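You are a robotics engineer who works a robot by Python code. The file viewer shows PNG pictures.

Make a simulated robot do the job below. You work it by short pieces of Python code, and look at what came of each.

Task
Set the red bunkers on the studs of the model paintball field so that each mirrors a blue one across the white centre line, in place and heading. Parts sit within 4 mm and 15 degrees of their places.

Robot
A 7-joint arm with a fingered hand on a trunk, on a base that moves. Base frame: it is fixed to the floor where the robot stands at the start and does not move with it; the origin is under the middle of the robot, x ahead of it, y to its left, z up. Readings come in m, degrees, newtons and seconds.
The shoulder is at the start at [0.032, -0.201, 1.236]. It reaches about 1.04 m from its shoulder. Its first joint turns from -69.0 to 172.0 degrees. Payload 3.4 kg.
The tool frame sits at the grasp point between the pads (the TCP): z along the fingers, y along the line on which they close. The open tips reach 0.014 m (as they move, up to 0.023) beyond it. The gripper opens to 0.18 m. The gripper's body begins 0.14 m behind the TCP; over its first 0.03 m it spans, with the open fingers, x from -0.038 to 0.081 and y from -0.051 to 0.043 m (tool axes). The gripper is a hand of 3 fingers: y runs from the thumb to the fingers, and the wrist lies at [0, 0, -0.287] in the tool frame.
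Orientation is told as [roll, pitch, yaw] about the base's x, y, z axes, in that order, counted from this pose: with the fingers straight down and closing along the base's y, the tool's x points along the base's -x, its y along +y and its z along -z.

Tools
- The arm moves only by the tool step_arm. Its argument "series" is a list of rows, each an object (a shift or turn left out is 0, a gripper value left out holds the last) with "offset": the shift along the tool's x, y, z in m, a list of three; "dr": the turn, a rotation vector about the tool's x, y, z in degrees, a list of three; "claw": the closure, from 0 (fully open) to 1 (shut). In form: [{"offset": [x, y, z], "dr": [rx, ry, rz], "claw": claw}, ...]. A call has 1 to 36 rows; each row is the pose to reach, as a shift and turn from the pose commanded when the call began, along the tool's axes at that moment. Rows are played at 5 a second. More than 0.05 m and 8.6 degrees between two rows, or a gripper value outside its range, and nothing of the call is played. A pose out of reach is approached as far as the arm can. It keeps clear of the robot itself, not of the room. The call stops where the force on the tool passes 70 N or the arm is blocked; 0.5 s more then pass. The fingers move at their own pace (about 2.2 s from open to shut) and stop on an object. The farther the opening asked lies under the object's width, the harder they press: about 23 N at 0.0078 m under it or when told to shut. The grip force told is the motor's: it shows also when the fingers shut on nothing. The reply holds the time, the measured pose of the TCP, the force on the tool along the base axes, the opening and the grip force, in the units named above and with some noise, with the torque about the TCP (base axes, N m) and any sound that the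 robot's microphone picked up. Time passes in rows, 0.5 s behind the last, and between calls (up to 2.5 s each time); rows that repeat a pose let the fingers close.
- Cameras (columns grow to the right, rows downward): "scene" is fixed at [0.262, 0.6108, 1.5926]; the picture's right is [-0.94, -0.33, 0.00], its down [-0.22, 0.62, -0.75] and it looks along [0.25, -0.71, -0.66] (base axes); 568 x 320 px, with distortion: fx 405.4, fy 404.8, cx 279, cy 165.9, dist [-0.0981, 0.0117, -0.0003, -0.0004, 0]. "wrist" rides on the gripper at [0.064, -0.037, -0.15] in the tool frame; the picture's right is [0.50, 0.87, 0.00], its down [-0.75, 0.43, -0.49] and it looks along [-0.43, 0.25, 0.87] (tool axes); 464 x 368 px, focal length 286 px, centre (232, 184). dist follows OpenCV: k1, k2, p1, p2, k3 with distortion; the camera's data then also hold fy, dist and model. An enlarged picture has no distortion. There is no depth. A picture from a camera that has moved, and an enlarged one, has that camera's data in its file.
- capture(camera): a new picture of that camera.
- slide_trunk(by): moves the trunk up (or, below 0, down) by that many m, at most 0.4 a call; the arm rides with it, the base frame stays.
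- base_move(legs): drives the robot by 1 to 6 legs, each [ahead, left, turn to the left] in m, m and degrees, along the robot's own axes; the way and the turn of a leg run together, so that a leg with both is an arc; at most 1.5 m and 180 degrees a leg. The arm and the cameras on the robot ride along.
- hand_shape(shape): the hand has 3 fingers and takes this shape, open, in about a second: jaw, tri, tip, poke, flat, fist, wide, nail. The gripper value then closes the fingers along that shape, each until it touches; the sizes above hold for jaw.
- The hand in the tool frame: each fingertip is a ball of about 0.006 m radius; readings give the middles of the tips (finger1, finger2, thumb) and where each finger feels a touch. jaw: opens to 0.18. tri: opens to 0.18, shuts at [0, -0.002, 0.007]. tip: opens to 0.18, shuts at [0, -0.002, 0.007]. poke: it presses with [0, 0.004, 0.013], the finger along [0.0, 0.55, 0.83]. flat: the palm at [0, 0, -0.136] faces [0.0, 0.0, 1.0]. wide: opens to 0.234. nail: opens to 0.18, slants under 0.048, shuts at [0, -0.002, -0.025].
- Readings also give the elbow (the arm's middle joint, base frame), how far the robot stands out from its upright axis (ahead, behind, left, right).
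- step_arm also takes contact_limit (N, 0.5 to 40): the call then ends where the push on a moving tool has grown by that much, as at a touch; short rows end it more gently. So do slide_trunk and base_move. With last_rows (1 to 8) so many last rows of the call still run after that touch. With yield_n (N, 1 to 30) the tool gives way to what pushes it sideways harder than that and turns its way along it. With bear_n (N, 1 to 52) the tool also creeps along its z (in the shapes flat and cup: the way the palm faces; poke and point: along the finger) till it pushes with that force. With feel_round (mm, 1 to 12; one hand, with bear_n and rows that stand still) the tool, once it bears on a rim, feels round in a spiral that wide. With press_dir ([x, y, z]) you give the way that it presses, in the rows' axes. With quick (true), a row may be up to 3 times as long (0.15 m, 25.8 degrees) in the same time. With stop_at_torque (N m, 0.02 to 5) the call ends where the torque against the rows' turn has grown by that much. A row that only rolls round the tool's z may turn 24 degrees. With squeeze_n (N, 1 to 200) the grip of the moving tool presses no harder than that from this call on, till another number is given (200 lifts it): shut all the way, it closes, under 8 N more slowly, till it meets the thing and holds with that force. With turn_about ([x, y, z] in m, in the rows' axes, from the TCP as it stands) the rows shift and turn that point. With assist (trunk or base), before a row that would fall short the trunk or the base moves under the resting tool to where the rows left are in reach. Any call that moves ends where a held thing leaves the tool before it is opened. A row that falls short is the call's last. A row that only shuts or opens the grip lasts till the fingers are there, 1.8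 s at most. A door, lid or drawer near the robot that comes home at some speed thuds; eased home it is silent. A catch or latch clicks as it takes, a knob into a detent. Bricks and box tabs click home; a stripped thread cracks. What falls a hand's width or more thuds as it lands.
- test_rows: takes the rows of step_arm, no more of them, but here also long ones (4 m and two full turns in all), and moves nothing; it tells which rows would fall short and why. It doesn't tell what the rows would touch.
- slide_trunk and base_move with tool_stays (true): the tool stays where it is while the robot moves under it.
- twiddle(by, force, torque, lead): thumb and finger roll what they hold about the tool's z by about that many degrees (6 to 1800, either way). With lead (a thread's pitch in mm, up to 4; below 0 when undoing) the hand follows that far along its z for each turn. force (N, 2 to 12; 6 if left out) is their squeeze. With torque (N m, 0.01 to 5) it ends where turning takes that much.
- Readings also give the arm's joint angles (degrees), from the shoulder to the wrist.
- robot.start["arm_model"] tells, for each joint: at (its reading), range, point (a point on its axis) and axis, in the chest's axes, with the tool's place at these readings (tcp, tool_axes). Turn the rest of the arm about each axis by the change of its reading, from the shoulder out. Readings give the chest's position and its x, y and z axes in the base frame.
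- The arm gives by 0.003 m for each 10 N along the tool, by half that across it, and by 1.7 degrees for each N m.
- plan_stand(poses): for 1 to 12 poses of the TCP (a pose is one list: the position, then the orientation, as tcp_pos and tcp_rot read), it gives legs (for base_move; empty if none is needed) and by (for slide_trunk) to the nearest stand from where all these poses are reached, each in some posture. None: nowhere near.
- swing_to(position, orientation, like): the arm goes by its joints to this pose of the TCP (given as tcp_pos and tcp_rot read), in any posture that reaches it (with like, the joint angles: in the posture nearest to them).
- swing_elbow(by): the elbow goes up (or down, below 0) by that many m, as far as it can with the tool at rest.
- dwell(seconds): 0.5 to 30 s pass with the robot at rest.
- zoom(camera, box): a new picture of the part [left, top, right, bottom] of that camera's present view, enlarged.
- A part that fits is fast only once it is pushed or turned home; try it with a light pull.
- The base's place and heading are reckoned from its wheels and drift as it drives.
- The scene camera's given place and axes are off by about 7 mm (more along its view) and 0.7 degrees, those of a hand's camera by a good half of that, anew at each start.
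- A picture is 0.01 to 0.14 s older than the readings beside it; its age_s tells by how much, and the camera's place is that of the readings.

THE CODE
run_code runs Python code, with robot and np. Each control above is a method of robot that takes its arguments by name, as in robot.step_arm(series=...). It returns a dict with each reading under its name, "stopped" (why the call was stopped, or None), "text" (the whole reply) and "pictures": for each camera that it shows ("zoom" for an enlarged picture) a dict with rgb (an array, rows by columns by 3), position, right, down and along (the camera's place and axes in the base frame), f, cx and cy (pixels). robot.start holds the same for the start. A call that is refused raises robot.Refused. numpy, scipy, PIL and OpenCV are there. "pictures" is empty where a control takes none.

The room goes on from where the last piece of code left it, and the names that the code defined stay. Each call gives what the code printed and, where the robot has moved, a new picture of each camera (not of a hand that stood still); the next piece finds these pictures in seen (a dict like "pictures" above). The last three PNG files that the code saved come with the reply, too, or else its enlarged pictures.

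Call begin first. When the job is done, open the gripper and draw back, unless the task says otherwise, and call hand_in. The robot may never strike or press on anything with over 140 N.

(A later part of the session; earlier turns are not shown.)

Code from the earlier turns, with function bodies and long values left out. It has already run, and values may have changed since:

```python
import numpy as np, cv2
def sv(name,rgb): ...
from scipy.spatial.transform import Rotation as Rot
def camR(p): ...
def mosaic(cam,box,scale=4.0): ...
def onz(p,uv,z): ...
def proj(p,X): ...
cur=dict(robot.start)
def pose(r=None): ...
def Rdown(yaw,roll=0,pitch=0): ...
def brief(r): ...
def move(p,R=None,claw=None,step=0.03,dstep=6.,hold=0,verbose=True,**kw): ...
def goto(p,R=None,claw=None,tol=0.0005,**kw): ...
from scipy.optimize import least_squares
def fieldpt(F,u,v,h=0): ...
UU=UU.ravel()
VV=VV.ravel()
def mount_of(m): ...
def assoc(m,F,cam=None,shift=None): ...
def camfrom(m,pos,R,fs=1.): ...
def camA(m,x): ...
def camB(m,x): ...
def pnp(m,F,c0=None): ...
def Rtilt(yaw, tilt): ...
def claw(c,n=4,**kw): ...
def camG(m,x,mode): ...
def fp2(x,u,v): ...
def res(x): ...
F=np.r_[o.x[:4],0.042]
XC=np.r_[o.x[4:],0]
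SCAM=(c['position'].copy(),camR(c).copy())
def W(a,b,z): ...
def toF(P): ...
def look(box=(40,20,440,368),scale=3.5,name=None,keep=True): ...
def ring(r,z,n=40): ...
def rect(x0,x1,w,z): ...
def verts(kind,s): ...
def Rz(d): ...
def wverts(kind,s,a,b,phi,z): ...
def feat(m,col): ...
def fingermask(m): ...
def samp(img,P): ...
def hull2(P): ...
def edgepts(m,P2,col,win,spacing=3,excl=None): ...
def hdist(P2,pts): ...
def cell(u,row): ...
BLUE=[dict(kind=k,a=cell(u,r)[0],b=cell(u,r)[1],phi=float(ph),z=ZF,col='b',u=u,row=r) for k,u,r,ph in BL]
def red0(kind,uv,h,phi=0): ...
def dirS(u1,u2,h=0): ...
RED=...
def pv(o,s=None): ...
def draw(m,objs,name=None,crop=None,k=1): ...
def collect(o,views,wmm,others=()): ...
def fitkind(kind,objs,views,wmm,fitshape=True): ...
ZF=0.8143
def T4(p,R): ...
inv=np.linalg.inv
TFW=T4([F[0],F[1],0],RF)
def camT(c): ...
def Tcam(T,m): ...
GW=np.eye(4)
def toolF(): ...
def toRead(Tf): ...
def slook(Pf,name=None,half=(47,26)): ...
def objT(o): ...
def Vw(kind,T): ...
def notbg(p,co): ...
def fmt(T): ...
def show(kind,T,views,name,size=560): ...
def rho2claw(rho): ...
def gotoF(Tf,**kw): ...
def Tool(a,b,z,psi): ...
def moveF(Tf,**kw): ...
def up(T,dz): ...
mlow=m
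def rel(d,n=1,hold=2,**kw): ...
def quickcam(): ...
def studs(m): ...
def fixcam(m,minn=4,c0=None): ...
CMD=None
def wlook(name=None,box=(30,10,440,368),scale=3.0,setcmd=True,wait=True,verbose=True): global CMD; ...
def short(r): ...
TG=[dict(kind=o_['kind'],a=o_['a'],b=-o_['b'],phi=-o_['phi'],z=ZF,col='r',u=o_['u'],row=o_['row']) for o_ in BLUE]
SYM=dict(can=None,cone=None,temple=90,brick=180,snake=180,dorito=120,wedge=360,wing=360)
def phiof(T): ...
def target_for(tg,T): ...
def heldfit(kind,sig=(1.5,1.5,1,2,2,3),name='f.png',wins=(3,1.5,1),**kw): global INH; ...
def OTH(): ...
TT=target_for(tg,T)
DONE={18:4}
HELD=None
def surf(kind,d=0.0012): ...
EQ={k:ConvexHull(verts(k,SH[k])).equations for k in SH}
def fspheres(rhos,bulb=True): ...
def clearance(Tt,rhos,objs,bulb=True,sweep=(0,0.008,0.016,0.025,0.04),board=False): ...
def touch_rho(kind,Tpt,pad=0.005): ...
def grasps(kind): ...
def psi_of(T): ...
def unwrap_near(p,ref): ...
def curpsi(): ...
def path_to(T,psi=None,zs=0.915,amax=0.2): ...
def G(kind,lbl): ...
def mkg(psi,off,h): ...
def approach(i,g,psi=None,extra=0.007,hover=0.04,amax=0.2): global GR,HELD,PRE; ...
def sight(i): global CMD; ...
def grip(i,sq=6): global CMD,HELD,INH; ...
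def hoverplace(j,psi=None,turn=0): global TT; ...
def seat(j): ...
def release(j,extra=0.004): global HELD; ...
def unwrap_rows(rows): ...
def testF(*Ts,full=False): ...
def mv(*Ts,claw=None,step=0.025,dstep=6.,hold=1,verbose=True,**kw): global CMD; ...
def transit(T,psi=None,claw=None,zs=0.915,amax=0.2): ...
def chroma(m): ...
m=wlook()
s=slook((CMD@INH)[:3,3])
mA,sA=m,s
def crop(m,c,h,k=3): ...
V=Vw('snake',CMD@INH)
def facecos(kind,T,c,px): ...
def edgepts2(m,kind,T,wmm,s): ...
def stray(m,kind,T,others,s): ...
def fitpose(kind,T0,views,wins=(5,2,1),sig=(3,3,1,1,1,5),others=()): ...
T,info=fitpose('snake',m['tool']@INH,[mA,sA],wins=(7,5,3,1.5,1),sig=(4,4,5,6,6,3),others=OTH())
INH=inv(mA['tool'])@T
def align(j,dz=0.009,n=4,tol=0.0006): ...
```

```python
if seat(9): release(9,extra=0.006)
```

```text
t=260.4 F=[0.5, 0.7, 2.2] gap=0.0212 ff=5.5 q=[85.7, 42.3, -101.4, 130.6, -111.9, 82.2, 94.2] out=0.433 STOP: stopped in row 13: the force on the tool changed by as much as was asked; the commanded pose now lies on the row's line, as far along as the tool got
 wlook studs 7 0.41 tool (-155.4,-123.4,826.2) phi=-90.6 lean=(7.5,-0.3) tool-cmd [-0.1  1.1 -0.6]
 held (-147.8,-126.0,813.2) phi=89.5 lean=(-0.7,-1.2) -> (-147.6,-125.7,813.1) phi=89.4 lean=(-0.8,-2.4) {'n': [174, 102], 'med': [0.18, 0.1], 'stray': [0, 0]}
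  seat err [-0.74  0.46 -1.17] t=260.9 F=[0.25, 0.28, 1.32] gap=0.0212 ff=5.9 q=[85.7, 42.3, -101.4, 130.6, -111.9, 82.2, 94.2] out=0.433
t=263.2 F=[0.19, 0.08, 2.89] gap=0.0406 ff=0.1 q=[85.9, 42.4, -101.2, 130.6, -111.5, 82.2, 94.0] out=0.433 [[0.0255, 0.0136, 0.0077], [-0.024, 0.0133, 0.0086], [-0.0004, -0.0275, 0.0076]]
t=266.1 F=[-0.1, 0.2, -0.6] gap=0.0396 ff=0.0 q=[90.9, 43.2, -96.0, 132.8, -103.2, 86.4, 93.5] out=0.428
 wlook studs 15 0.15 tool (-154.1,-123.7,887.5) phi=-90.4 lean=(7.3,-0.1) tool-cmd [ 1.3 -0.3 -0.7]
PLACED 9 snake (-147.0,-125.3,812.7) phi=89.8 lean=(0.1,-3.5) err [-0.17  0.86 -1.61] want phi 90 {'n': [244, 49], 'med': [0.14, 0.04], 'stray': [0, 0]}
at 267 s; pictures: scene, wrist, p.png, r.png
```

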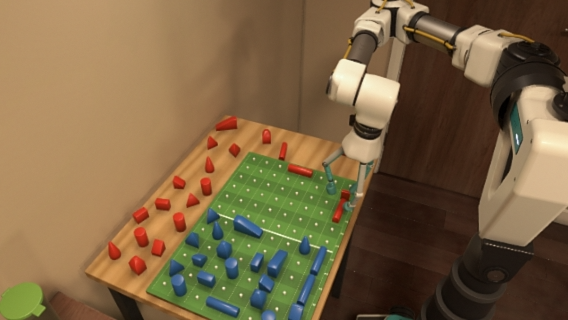

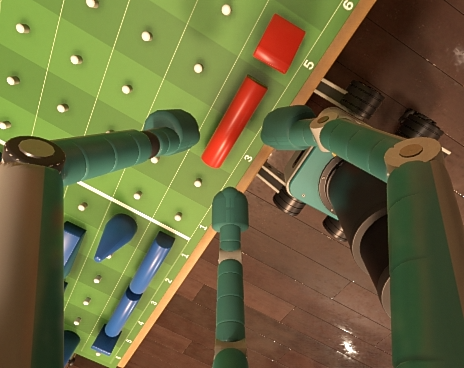

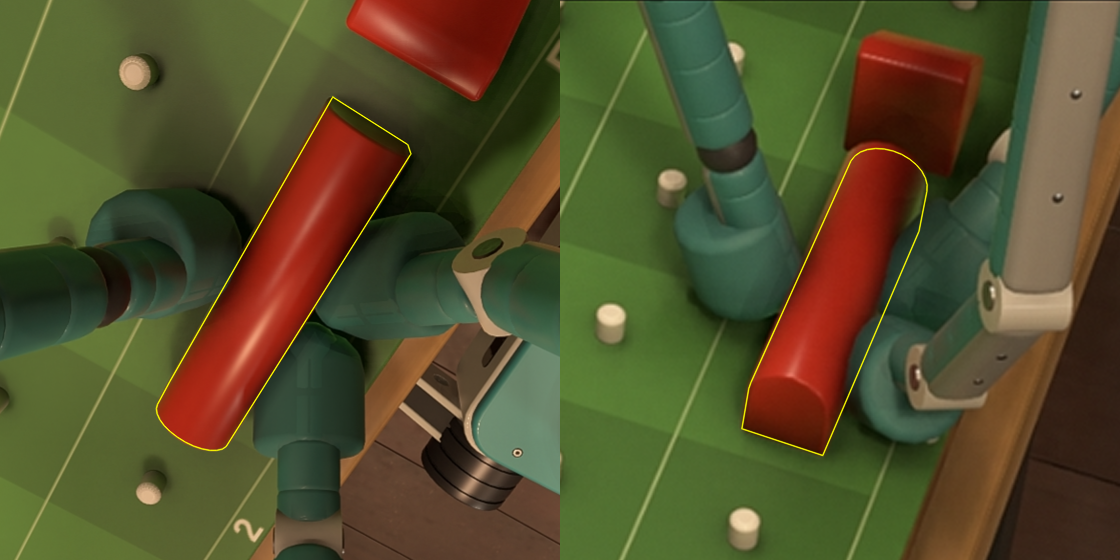

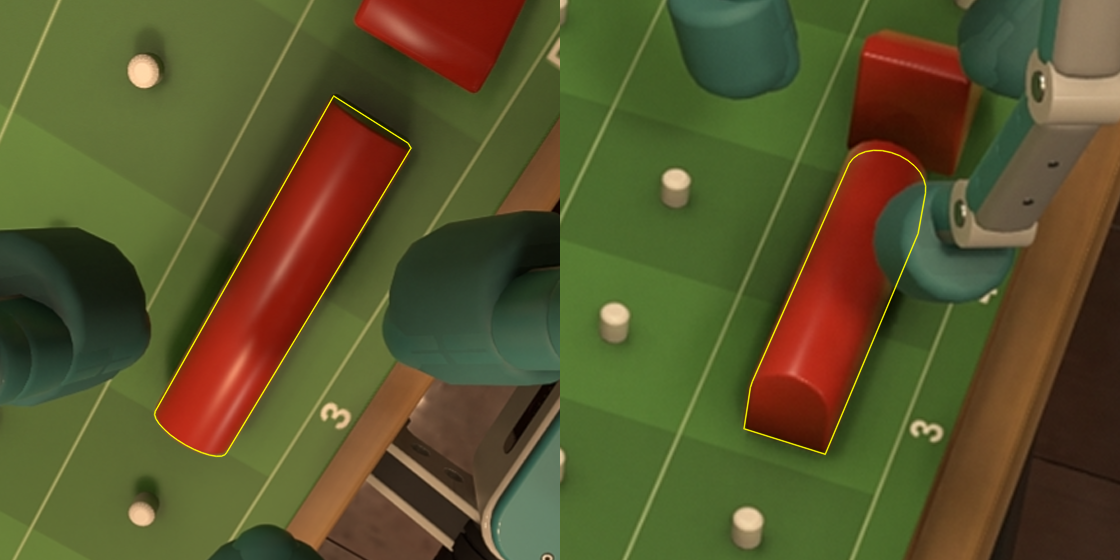

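```python
import inspect
def fitpose(kind,T0,views,wins=(5,2,1),sig=(3,3,1,1,1,5),others=()):
    x=np.zeros(6); sg=np.r_[np.array(sig[:3])*1e-3,np.radians(sig[3:])]
    mk=lambda x:T4(T0[:3,3]+x[:3],Rot.from_rotvec(x[3:]).as_matrix()@T0[:3,:3])
    for w in wins:
        V=Vw(kind,mk(x)); obs=[]
        for m in views:
            c=m['cam']; s=((V-c['position'])@camR(c))[:,2].mean()/c['f']*1000
            pts=edgepts2(m,kind,mk(x),w,s)
            for q in others:
                if len(pts) and np.hypot(q['a']-T0[0,3],q['b']-T0[1,3])<0.2:
                    Vq=pv(q)
                    if ((Vq-c['position'])@camR(c))[:,2].min()>0.03: pts=pts[hdist(proj(c,Vq),pts)*s>1.0]
            obs.append((c,pts,s))
        if sum(len(p) for c,p,s in obs)==0: return T0,dict(n=0)
        def er(x):
            V=Vw(kind,mk(x)); return [hdist(proj(c,V),pts)*s if len(pts) else np.zeros(0) for c,pts,s in obs]
        wt=1/0.3/np.sqrt(15)
        for fs in (w*0.7,w*0.35,max(0.3,w*0.2)):
            ww=wt/np.sqrt(1+(np.concatenate(er(x))/fs)**2)
            x=least_squares(lambda x:np.r_[np.concatenate(er(x))*ww,x/sg],x,x_scale=np.r_[[1e-3]*3,[0.03]*3],max_nfev=6).x
    T=mk(x)
    return T,dict(n=[len(p) for c,p,s in obs],med=[round(float(np.median(abs(e))),2) if len(e) else None for e in er(x)],stray=[stray(m,kind,T,others,s) for m,(c,p,s) in zip(views,obs)])
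def sight(i):
    global CMD
    o=RED[i]; C0=CMD.copy(); m=wlook(); oth=[q for q in RED if q is not o]
    if len(m['st'])>=5:
        s=slook(objT(o)[:3,3]); T,info=fitpose(o['kind'],objT(o),[m,s],sig=(2,2,0.3,0.3,0.3,4),others=oth); views=[m,s]
        print(' seen',fmt(objT(o)),'->',fmt(T),info); o['a'],o['b']=T[0,3],T[1,3]
        if SYM[o['kind']]: o['phi']=phiof(T)
    else:
        T,info=fitpose(o['kind'],objT(o),[m],sig=(3,3,0.6,0.3,0.3,3),others=oth); views=[m]
        print(' seen (wrist only)',fmt(objT(o)),'->',fmt(T),info)
        CMD[:3,3]-=T[:3,3]-objT(o)[:3,3]; CMD[2,3]=0.5*(CMD[2,3]+C0[2,3])
    return show(o['kind'],T,views,'a.png')
def grip(i,sq=6):
    global INH,HELD,CMD
    o=RED[i]; Tg=objT(o)@GR
    mv(up(Tg,max(0.0,CMD[2,3]-Tg[2,3]-0.005)),step=0.004,hold=0,verbose=False)
    r=mv(up(Tg,0.008),Tg,step=0.005,contact_limit=4)
    if r['stopped']: raise RuntimeError('touched on the way down')
    r=claw(1.0,8,squeeze_n=sq); print(short(r),r['fingertips'],[l for l in r['text'].split('\n') if l.startswith('touch')])
    HELD=i; INH=inv(GR); C0=CMD.copy()
    m=wlook(wait=False,setcmd=False); views=[m]
    if len(m['st'])>=5: views.append(slook(objT(o)[:3,3]))
    T,info=fitpose(o['kind'],m['tool']@INH,views,sig=(2,2,0.5,1,1,5),wins=(3,1.5,1),others=OTH()); INH=inv(m['tool'])@T
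    print(' gripped',fmt(objT(o)),'->',fmt(T),info)
    im=show(o['kind'],T,views,'g.png')
    mv(up(CMD,0.008),step=0.004,hold=0,verbose=False); r=mv(up(CMD,0.03),step=0.012); print(r['fingertips'])
    return im
def hoverplace(j,psi=None,turn=0):
    global TT
    tg=TG[j]; TT=T4([tg['a']+0.00015,tg['b']-0.0002,ZF],Rz(tg['phi']+turn))
    Tt=TT@inv(INH); oth=BLUE+OTH(); rr=[touch_rho(tg['kind'],inv(INH)).max()+0.004]*3
    print('place',j,tg['kind'],tg['u'],tg['row'],'psi',round(psi_of(Tt)[0]),'clear',clearance(Tt,rr,oth),clearance(Tt,rr,oth,bulb=False))
    transit(up(Tt,0.06),psi,zs=max(0.915,Tt[2,3]+0.065))
    mv(up(Tt,0.055),step=0.015)
    T,m,s,im1=heldfit(tg['kind'],name=None,sig=(1.5,1.5,1,2,2,3),wins=(5,3,1.5,1))
    r=mv(up(TT,0.011)@inv(INH),step=0.008,contact_limit=4)
    if r['stopped']: raise RuntimeError('touched on the way down')
    im=align(j)
    sv('h.png',np.vstack([im1,im]))
def align(j,dz=0.009,n=4,tol=0.0006):
    tg=TG[j]
    for it in range(n):
        mv(up(TT,dz)@inv(INH),step=0.005,verbose=False)
        T,m,s,im=heldfit(tg['kind'],name=None,sig=(1,1,0.6,1,1,2),wins=(3,1.5,1))
        e=T[:3,3]-TT[:3,3]; ea=0 if SYM[tg['kind']] is None else (phiof(T)-phiof(TT)+180)%360-180
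        print('  err',np.round(e*1000,2),round(ea,1))
        if np.hypot(e[0],e[1])<tol and abs(ea)<1.2: break
    return im
def release(j,extra=0.004):
    global HELD
    tg=TG[j]; i=HELD
    rh=touch_rho(tg['kind'],inv(INH)).max()
    r=claw(rho2claw(rh+extra),4); print(short(r),r['fingertips'])
    mv(up(CMD,0.012),step=0.003,hold=0,verbose=False); mv(up(CMD,0.06),step=0.012)
    m=wlook(); s=slook(TT[:3,3])
    T,info=fitpose(tg['kind'],TT,[m,s],sig=(2,2,1.5,1,1,4),wins=(4,2,1),others=OTH())
    print('PLACED',j,tg['kind'],fmt(T),'err',np.round((T[:3,3]-TT[:3,3])*1000,2),'want phi',round(phiof(TT)),info)
    RED[i].update(a=T[0,3],b=T[1,3],phi=phiof(T),z=ZF,u=tg['u'],row=tg['row']); DONE[j]=i; HELD=None
    return show(tg['kind'],T,[m,s],'r.png')
RED[6].update(a=TG[9]['a'],b=TG[9]['b'],phi=90)
approach(3,mkg(0,(0,5.0),10),psi=104,extra=0.008)
grip(3)
hoverplace(3,psi=90,turn=180)
```

```text
pick 3 snake psi 104 rho [17.2 17.2 18.6] clear (np.float64(0.005043237594017539), 'board') (np.float64(0.013613658431211553), 'board')
t=269.4 F=[0.2, -0.7, 0.1] gap=0.0395 ff=0.0 q=[93.7, 55.3, -94.2, 87.8, -89.8, 86.7, 21.4] out=0.646
t=270.7 F=[-0.4, 0.0, 0.2] gap=0.0395 ff=0.1 q=[89.8, 54.5, -97.1, 86.5, -91.5, 80.7, 21.2] out=0.649
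 wlook studs 24 0.21 tool (77.7,-304.3,859.4) phi=-76.1 lean=(0.1,0.0) tool-cmd [-0.4  0.2  0.5]
 seen (82.9,-303.3,801.9) phi=103.9 lean=(0.0,0.0) -> (82.9,-302.6,801.9) phi=103.8 lean=(-0.0,0.0) {'n': [120, 30], 'med': [0.06, 0.07], 'stray': [10, 0]}
t=274.0 F=[-0.2, -0.3, 0.3] gap=0.0395 ff=0.0 q=[86.1, 53.5, -97.7, 84.6, -93.2, 76.9, 20.7] out=0.652
t=276.6 F=[-0.11, -0.02, -0.11] gap=0.0216 ff=5.9 q=[86.1, 53.5, -97.7, 84.6, -93.2, 76.8, 20.7] out=0.652 [[0.0099, 0.007, 0.0059], [-0.0099, 0.0068, 0.0056], [-0.0001, -0.0194, 0.0074]] ['touch: [[0.0096, 0.0021, 0.006], [-0.0103, 0.0027, 0.0059], [0.0004, -0.0152, 0.0071]]']
 wlook studs 13 0.16 tool (78.3,-304.5,818.3) phi=-76.1 lean=(0.1,-0.0) tool-cmd [ 0.4 -0.6 -0.6]
 gripped (82.9,-302.6,801.9) phi=103.8 lean=(0.0,0.0) -> (84.6,-302.9,801.7) phi=102.8 lean=(-0.0,0.2) {'n': [58, 28], 'med': [0.25, 0.6], 'stray': [26, 0]}
t=278.9 F=[-0.2, 0.5, 0.5] gap=0.021 ff=6.2 q=[88.9, 54.4, -96.2, 86.3, -92.1, 80.7, 21.1] out=0.65
[[0.0108, 0.0069, 0.007], [-0.0099, 0.0068, 0.0056], [-0.0001, -0.0194, 0.0074]]
place 3 snake 0 1.5 psi 91 clear (np.float64(0.012864910150274685), ('r', 'snake', 0, 3.5)) (np.float64(0.02020451621300896), ('r', 'snake', 0, 3.5))
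t=282.5 F=[-0.1, -0.5, -0.6] gap=0.021 ff=6.1 q=[93.6, 29.8, -94.4, 120.9, -91.4, 86.2, 92.5] out=0.471
t=283.4 F=[0.7, 0.5, -0.8] gap=0.021 ff=5.8 q=[90.9, 29.7, -96.4, 120.3, -95.0, 84.6, 92.4] out=0.474
 wlook studs 10 0.17 tool (-154.1,-42.5,885.9) phi=-88.7 lean=(-0.0,0.3) tool-cmd [-0.8 -0.   0.1]
 held (-147.7,-42.2,869.4) phi=90.2 lean=(0.1,-0.1) -> (-147.7,-42.5,869.9) phi=90.8 lean=(1.2,-1.4) {'n': [63, 97], 'med': [0.09, 0.15], 'stray': [0, 0]}
t=286.7 F=[0.3, -0.1, -0.7] gap=0.021 ff=6.0 q=[88.6, 27.6, -100.4, 119.1, -100.6, 82.5, 95.3] out=0.477
 wlook studs 2 1.49 tool (-125.8,-40.9,845.3) phi=-90.0 lean=(1.4,-1.0) tool-cmd [27.8  0.8  6.1]
 held (-119.0,-41.4,829.4) phi=89.5 lean=(-0.3,-0.2) -> (-119.0,-41.4,829.4) phi=89.6 lean=(-0.3,-0.2) {'n': [77, 0], 'med': [0.08, None], 'stray': [0, 0]}
  err [27.86  0.83 15.12] -0.4
 wlook studs 1 6.92 tool (-154.3,-42.0,838.3) phi=-89.9 lean=(1.1,-1.3) tool-cmd [-0.7 -0.2 -1. ]
 held (-147.6,-42.5,822.3) phi=89.6 lean=(-0.0,0.2) -> (-147.5,-42.5,822.3) phi=89.8 lean=(-0.0,0.2) {'n': [73, 0], 'med': [0.06, None], 'stray': [0, 0]}
  err [-0.68 -0.32  8.03] -0.2
 wlook studs 0 None tool (-177.7,-42.8,833.9) phi=-89.2 lean=(0.9,-1.5) tool-cmd [-24.1  -1.1  -5.4]
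 held (-171.1,-43.3,817.9) phi=90.5 lean=(0.3,0.3) -> (-171.3,-43.3,817.8) phi=90.0 lean=(0.2,-0.0) {'n': [69, 48], 'med': [0.12, 0.52], 'stray': [0, 24]}
  err [-24.42  -1.14   3.55] -0.0
 wlook studs 0 None tool (-153.1,-42.4,839.2) phi=-89.2 lean=(0.9,-1.5) tool-cmd [ 0.3 -0.7 -0.1]
 held (-146.6,-42.9,823.2) phi=90.0 lean=(0.3,-0.0) -> (-146.5,-42.9,823.2) phi=90.3 lean=(0.3,0.0) {'n': [84, 0], 'med': [0.08, None], 'stray': [0, 8]}
  err [ 0.37 -0.65  8.91] 0.3
at 293 s; pictures: scene, wrist, a.png, g.png, h.png
```

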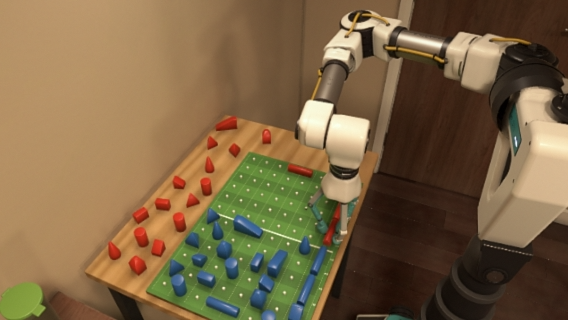

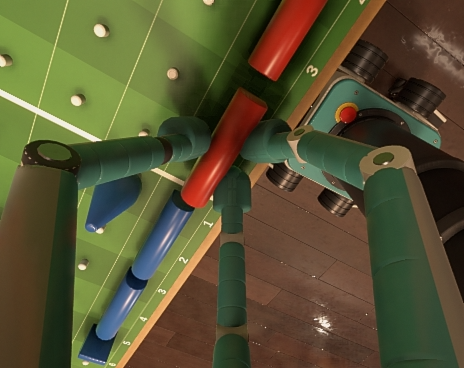

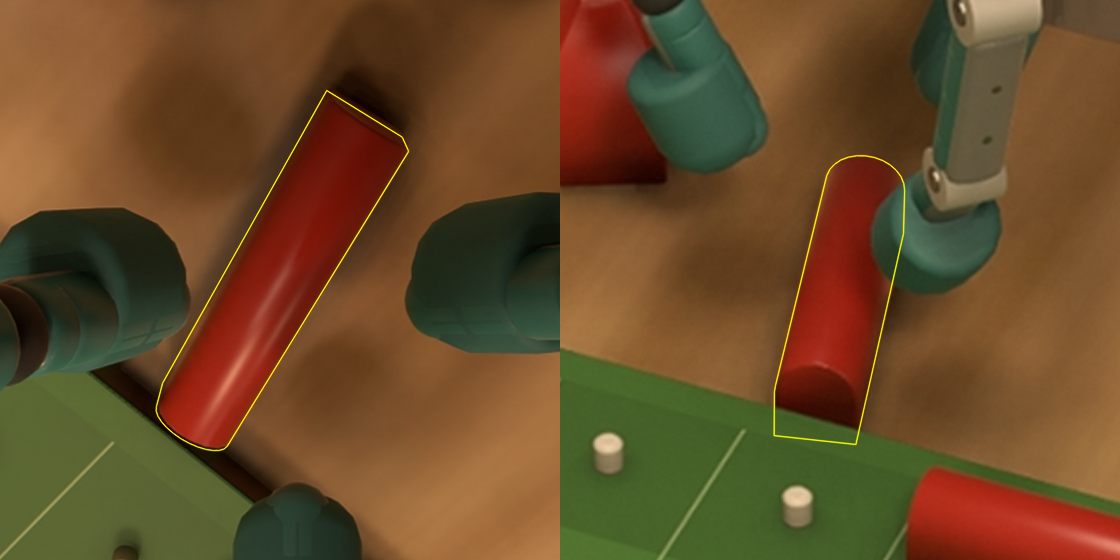

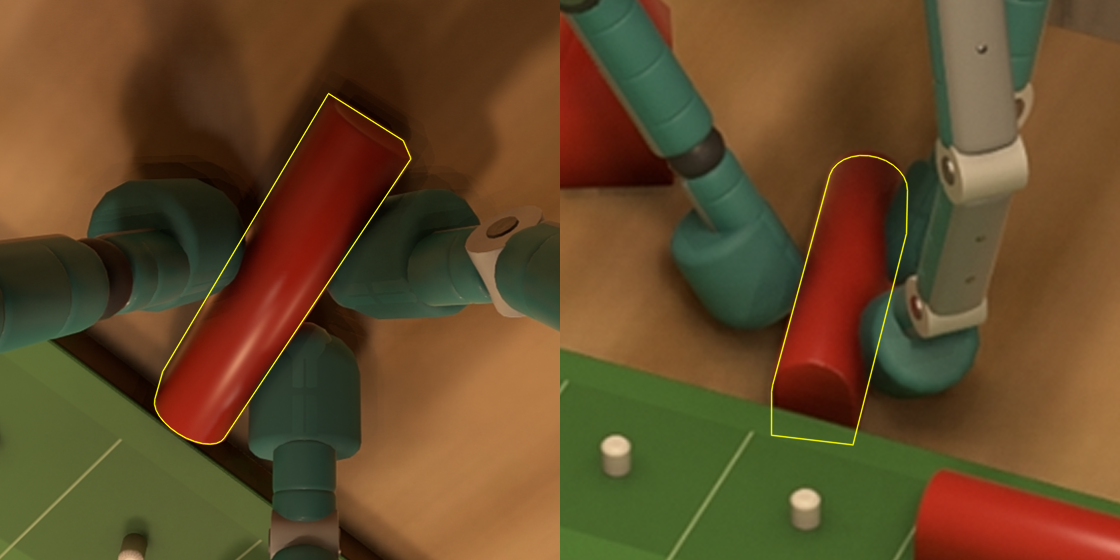

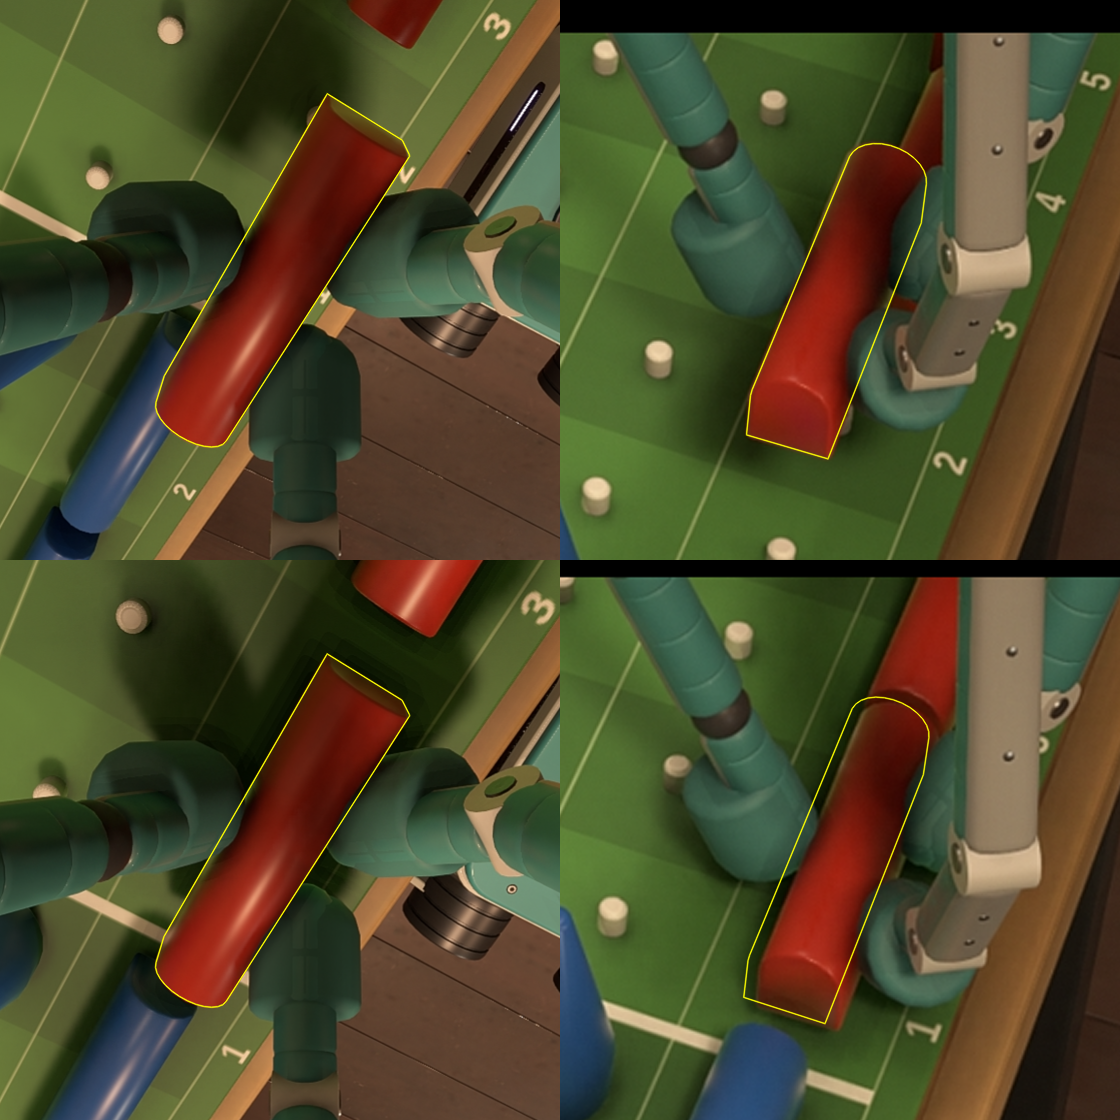

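```python
mbad=wlook(setcmd=False)
mv(up(CMD,0.012),step=0.004)
S1=mosaic('scene',[140,140,380,320],5); S1['cam']=Tcam(T4(*SCAM),S1); S1['rgbf']=[S1['rgb'][...,c].astype(np.float32) for c in range(3)]
st=assoc(S1,F,S1['cam']); P=np.array([onz(S1['cam'],x[2:4],F[2]) for x in st])-fieldpt(F,st[:,0],st[:,1]); print('board shift mm',len(st),np.median(P,0)*1000,P.std(0)*1000)
draw(S1,BLUE+[RED[i] for i in DONE.values()],'s1.png')
im=mbad['rgb'].copy()
for x,y,a in studs(mbad): cv2.circle(im,(int(x),int(y)),25,(255,255,0),2)
for x,y in proj(mbad['cam0'],fieldpt(F,UU,VV)): 
    if abs(x)<3000 and abs(y)<3000: cv2.drawMarker(im,(int(x),int(y)),(255,0,255),0,10)
sv('w.png',im)
```

```text
wlook studs 0 None tool (-153.2,-42.4,839.1) phi=-89.2 lean=(0.9,-1.5) tool-cmd [-0.1 -0.  -0.1]
t=294.5 F=[0.2, -0.4, -0.4] gap=0.021 ff=6.0 q=[89.0, 27.6, -99.3, 119.7, -99.3, 83.8, 95.0] out=0.475
board shift mm 49 [ 0.0076 -0.0318  0.    ] [0.1026 0.0822 0.    ]
at 295 s; pictures: scene, wrist, s1.png, w.png
```

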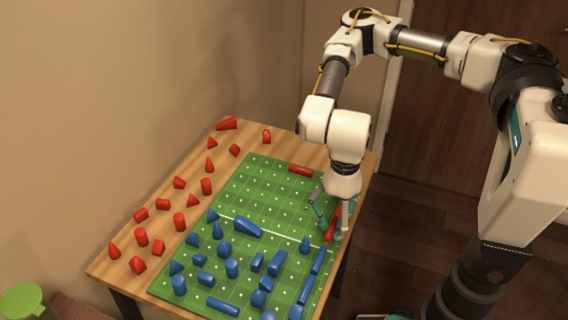

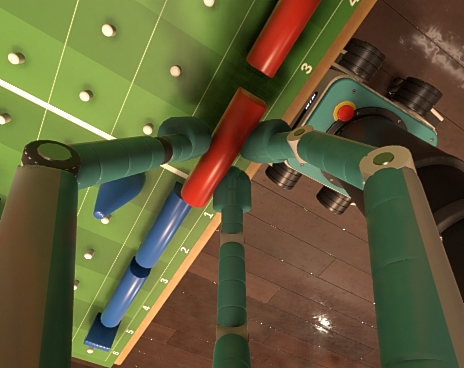

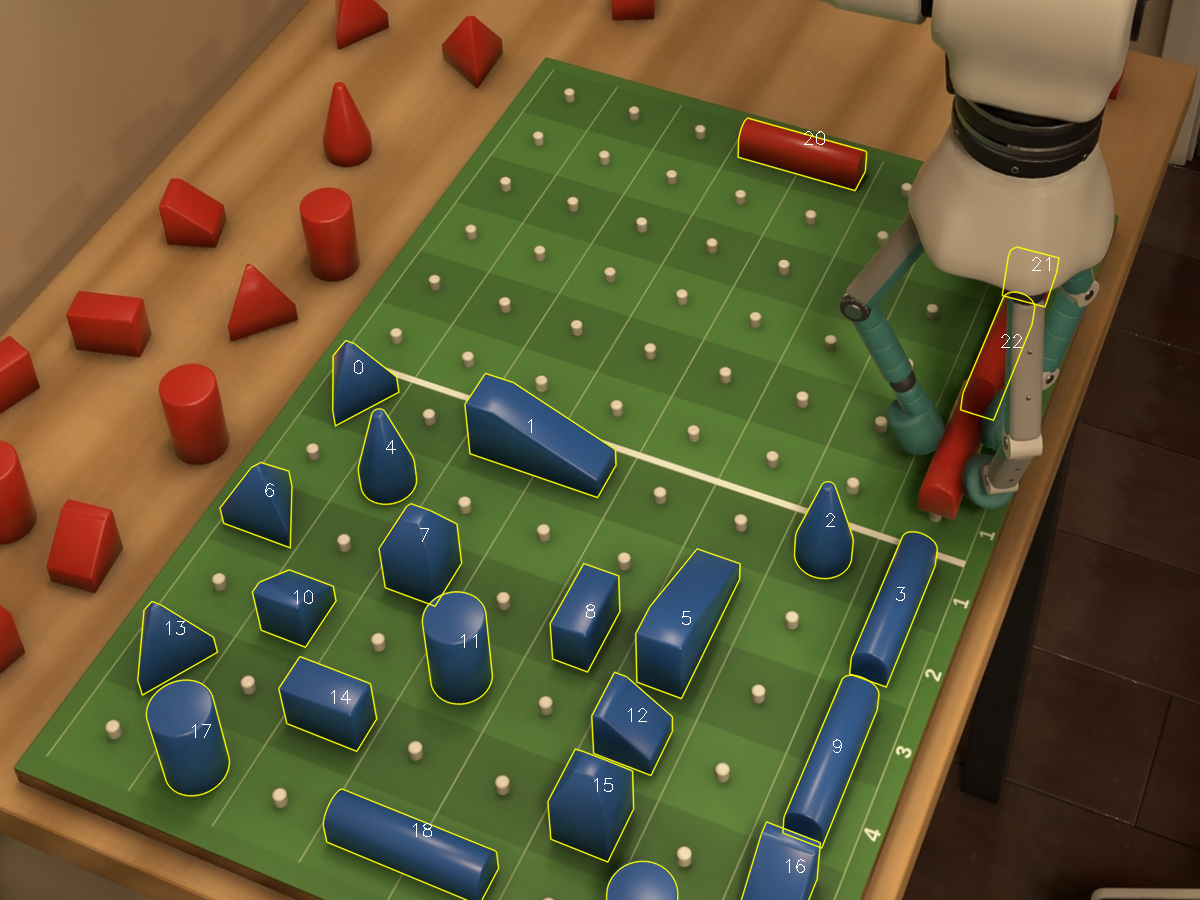

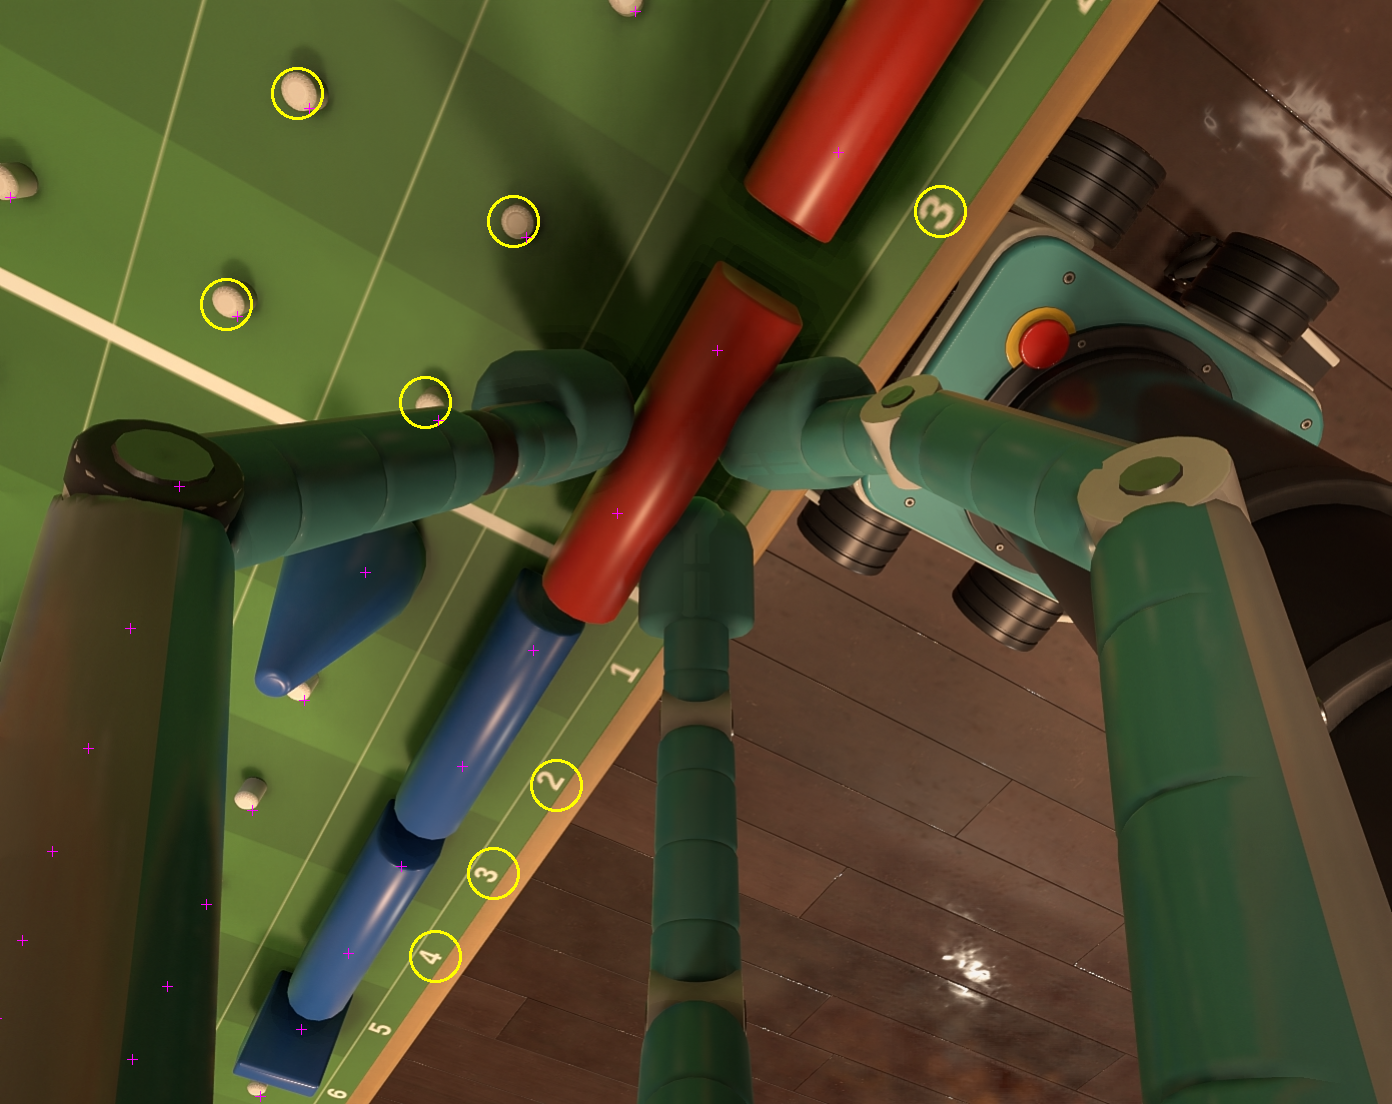

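```python
def assoc(m,F,cam=None,maxoff=0.007):
    s=studs(m); Gd=fieldpt(F,UU,VV)
    if len(s)==0: return np.zeros((0,5))
    P=np.array([onz(cam or m,(x,y),F[2]) for x,y,a in s])
    k=np.linalg.norm(P[:,None]-Gd[None],axis=2).argmin(1); D=P-Gd[k]; ok=np.linalg.norm(D,axis=1)<maxoff+0.002
    if not ok.any(): return np.zeros((0,5))
    off=np.median(D[ok],0); dd=np.linalg.norm(D-off,axis=1); ok&=dd<0.004
    return np.c_[UU[k],VV[k],s[:,0],s[:,1],dd][ok]
CORR=np.zeros(3); CORRR=np.zeros(3)
def fixcam(m,minn=3):
    global CORR,CORRR
    Tr=GW@camT(camA(m,XC)); T0=T4(Tr[:3,3]+CORR,Rot.from_rotvec(CORRR).as_matrix()@Tr[:3,:3])
    c0=Tcam(T0,m); s=assoc(m,F,c0); c=c0; m['pnp_err']=None
    while len(s)>=minn:
        Gd=fieldpt(F,s[:,0],s[:,1])
        f=lambda x:np.r_[(proj(camA(c0,np.r_[x,0]),Gd)-s[:,2:4]).ravel(),x[:3]/0.002*0.4,x[3:]/0.003*0.4]
        o=least_squares(f,np.zeros(6),x_scale=1e-3)
        e=np.linalg.norm(o.fun[:-6].reshape(-1,2),axis=1)
        if e.max()>1.3: s=np.delete(s,e.argmax(),0); continue
        if np.linalg.norm(o.x[:3])<0.007 and np.linalg.norm(o.x[3:])<0.02:
            c=camA(c0,np.r_[o.x,0]); m['pnp_err']=round(float(np.sqrt(np.mean(o.fun[:-6]**2))),2)
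            CORR=c['position']-Tr[:3,3]; CORRR=Rot.from_matrix(camR(c)@Tr[:3,:3].T).as_rotvec()
        else: print('!! PnP rejected',o.x)
        break
    if m['pnp_err'] is None: s=s[:0]
    m['st']=s; m['cam']=Tcam(camT(c),m); m['cam0']=c0
    return m
def align(j,dz=0.009,n=4,tol=0.0006):
    tg=TG[j]
    for it in range(n):
        Tn=up(TT,dz)@inv(INH)
        if np.linalg.norm((Tn-CMD)[:2,3])>0.004: raise RuntimeError('large correction')
        r=mv(Tn,step=0.005,verbose=False,contact_limit=4)
        if r['stopped']: raise RuntimeError('touched')
        T,m,s,im=heldfit(tg['kind'],name=None,sig=(1,1,0.6,1,1,2),wins=(3,1.5,1))
        e=T[:3,3]-TT[:3,3]; ea=0 if SYM[tg['kind']] is None else (phiof(T)-phiof(TT)+180)%360-180
        print('  err',np.round(e*1000,2),round(ea,1))
        if np.hypot(e[0],e[1])<tol and abs(ea)<1.2: break
    return im
T,m,s,im=heldfit('snake',sig=(1.5,1.5,1,2,2,3),wins=(5,3,1.5,1)); print(CORR,np.degrees(CORRR))
```

```text
wlook studs 5 0.27 tool (-156.3,-41.7,851.7) phi=-89.3 lean=(0.9,-1.4) tool-cmd [-3.2  0.7  0.5]
 held (-149.7,-42.1,835.7) phi=90.2 lean=(0.3,-0.1) -> (-149.9,-42.2,835.6) phi=90.1 lean=(0.7,-1.0) {'n': [85, 69], 'med': [0.05, 0.14], 'stray': [0, 0]}
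[-0.0004  0.0002 -0.0005] [ 0.0934 -0.0623 -0.0842]
at 295 s; pictures: scene, wrist, f.png
```

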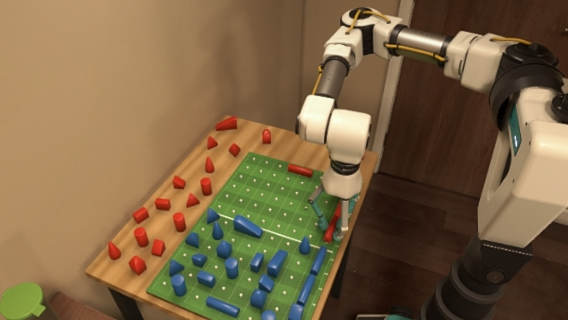

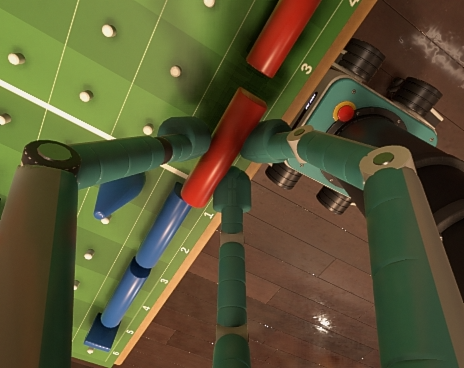

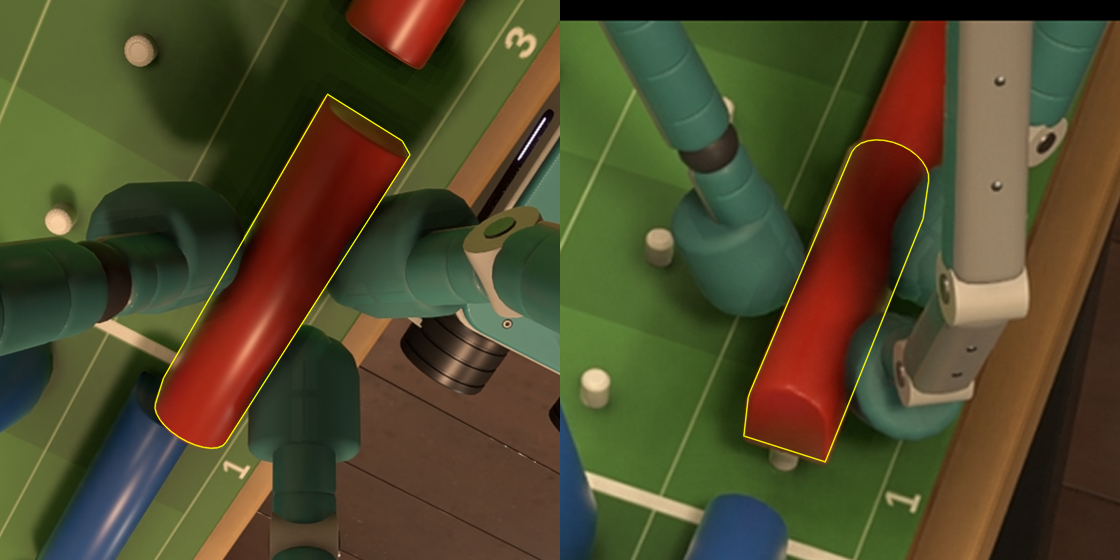

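```python
sv('h.png',align(3))
if seat(3): release(3,extra=0.006)
```

```text
wlook studs 3 0.05 tool (-153.2,-41.2,839.6) phi=-89.3 lean=(1.7,-2.0) tool-cmd [0.4 0.2 0.2]
 held (-146.5,-42.0,823.6) phi=90.1 lean=(-0.1,-0.3) -> (-146.5,-41.8,823.4) phi=90.1 lean=(-0.1,-0.2) {'n': [80, 55], 'med': [0.08, 0.19], 'stray': [0, 0]}
  err [0.33 0.38 9.09] 0.1
t=299.7 F=[0.2, -2.3, 1.7] gap=0.021 ff=6.7 q=[87.2, 26.4, -101.0, 118.4, -102.5, 83.2, 95.6] out=0.477
 wlook studs 0 None tool (-151.3,-41.6,829.1) phi=-89.4 lean=(1.8,-2.0) tool-cmd [ 1.9 -0.4  1.6]
 held (-144.6,-42.2,812.9) phi=90.0 lean=(-0.2,-0.3) -> (-146.1,-40.4,811.3) phi=91.5 lean=(-0.9,1.2) {'n': [91, 36], 'med': [0.23, 0.29], 'stray': [0, 0]}
  seat err [ 0.79  1.77 -2.99] t=300.2 F=[0.72, -0.64, 2.3] gap=0.021 ff=6.4 q=[87.2, 26.5, -101.0, 118.5, -102.6, 83.2, 95.6] out=0.477
at 300 s; pictures: scene, wrist, h.png, p.png
```

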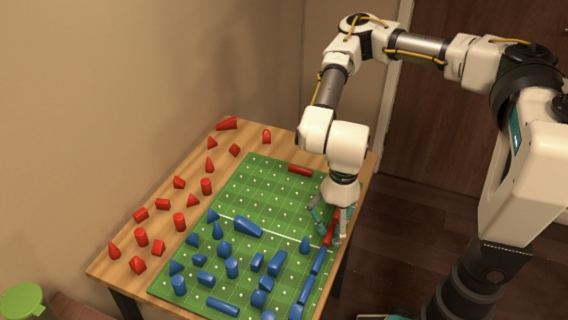

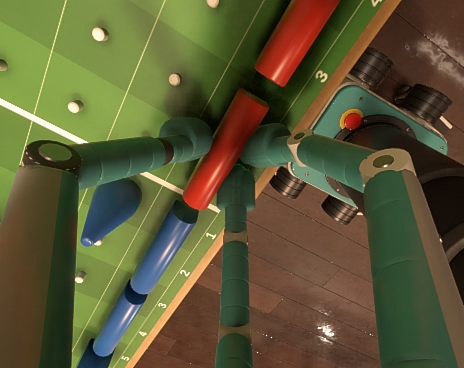

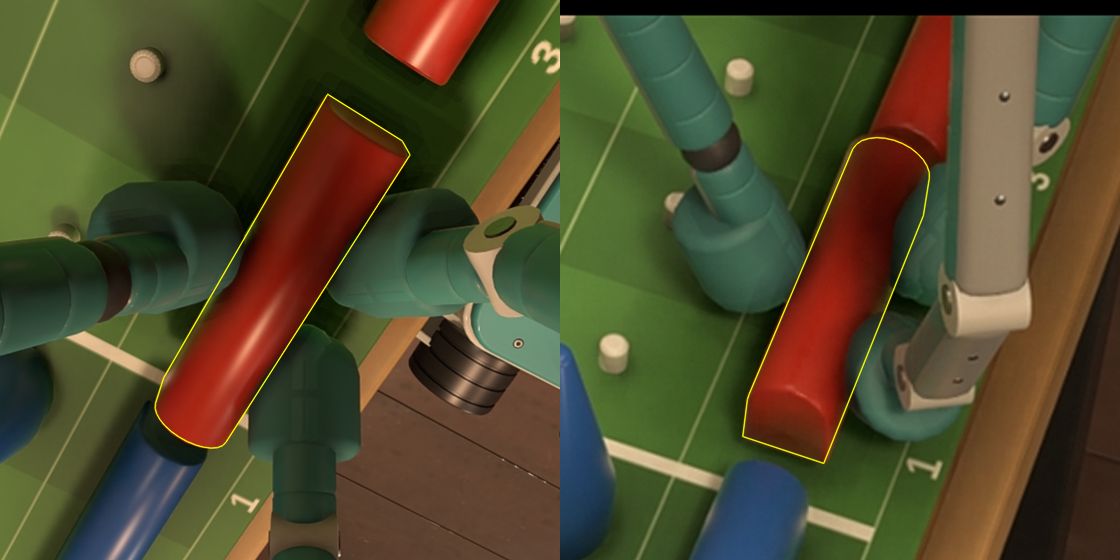

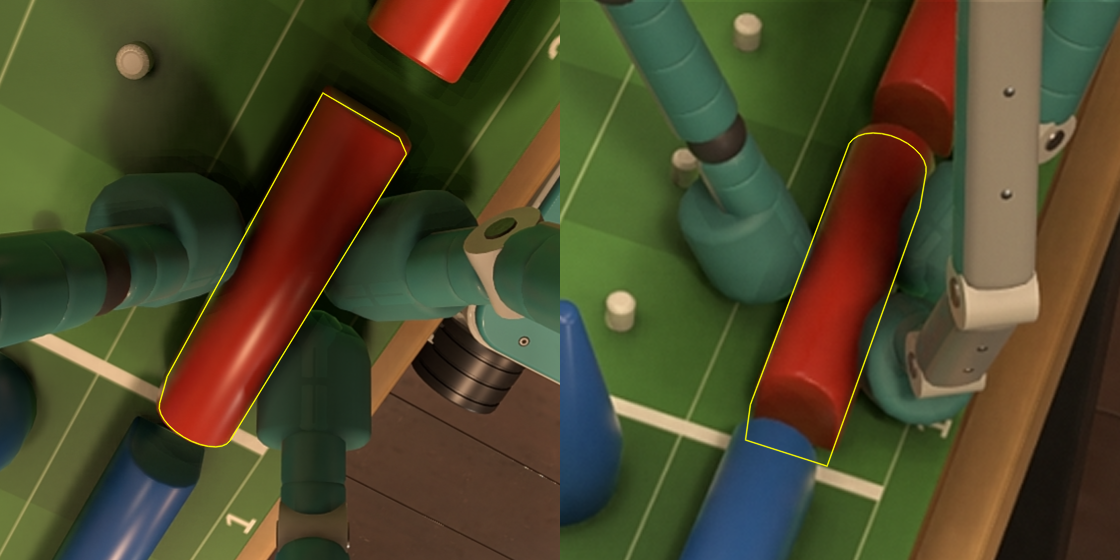

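```python
CMD=up(TT,-0.001)@inv(INH)@np.eye(4) if False else CMD
release(3,extra=0.006);
```

```text
t=302.0 F=[0.3, -0.1, 0.95] gap=0.0365 ff=0.0 q=[87.2, 26.5, -101.0, 118.4, -102.6, 83.2, 95.6] out=0.477 [[0.0214, 0.0126, 0.0071], [-0.0208, 0.0127, 0.0072], [0.0005, -0.0246, 0.0068]]
t=304.8 F=[0.9, 0.1, -0.9] gap=0.0365 ff=0.1 q=[92.8, 27.0, -96.1, 120.5, -94.5, 87.3, 95.8] out=0.473
 wlook studs 12 0.23 tool (-153.4,-39.9,899.7) phi=-89.3 lean=(1.8,-2.1) tool-cmd [-2.1  1.7 -1.4]
PLACED 3 snake (-147.2,-41.7,813.7) phi=91.0 lean=(0.0,-0.1) err [-0.35  0.52 -0.57] want phi 90 {'n': [119, 69], 'med': [0.02, 0.13], 'stray': [0, 0]}
at 305 s; pictures: scene, wrist, r.png
```

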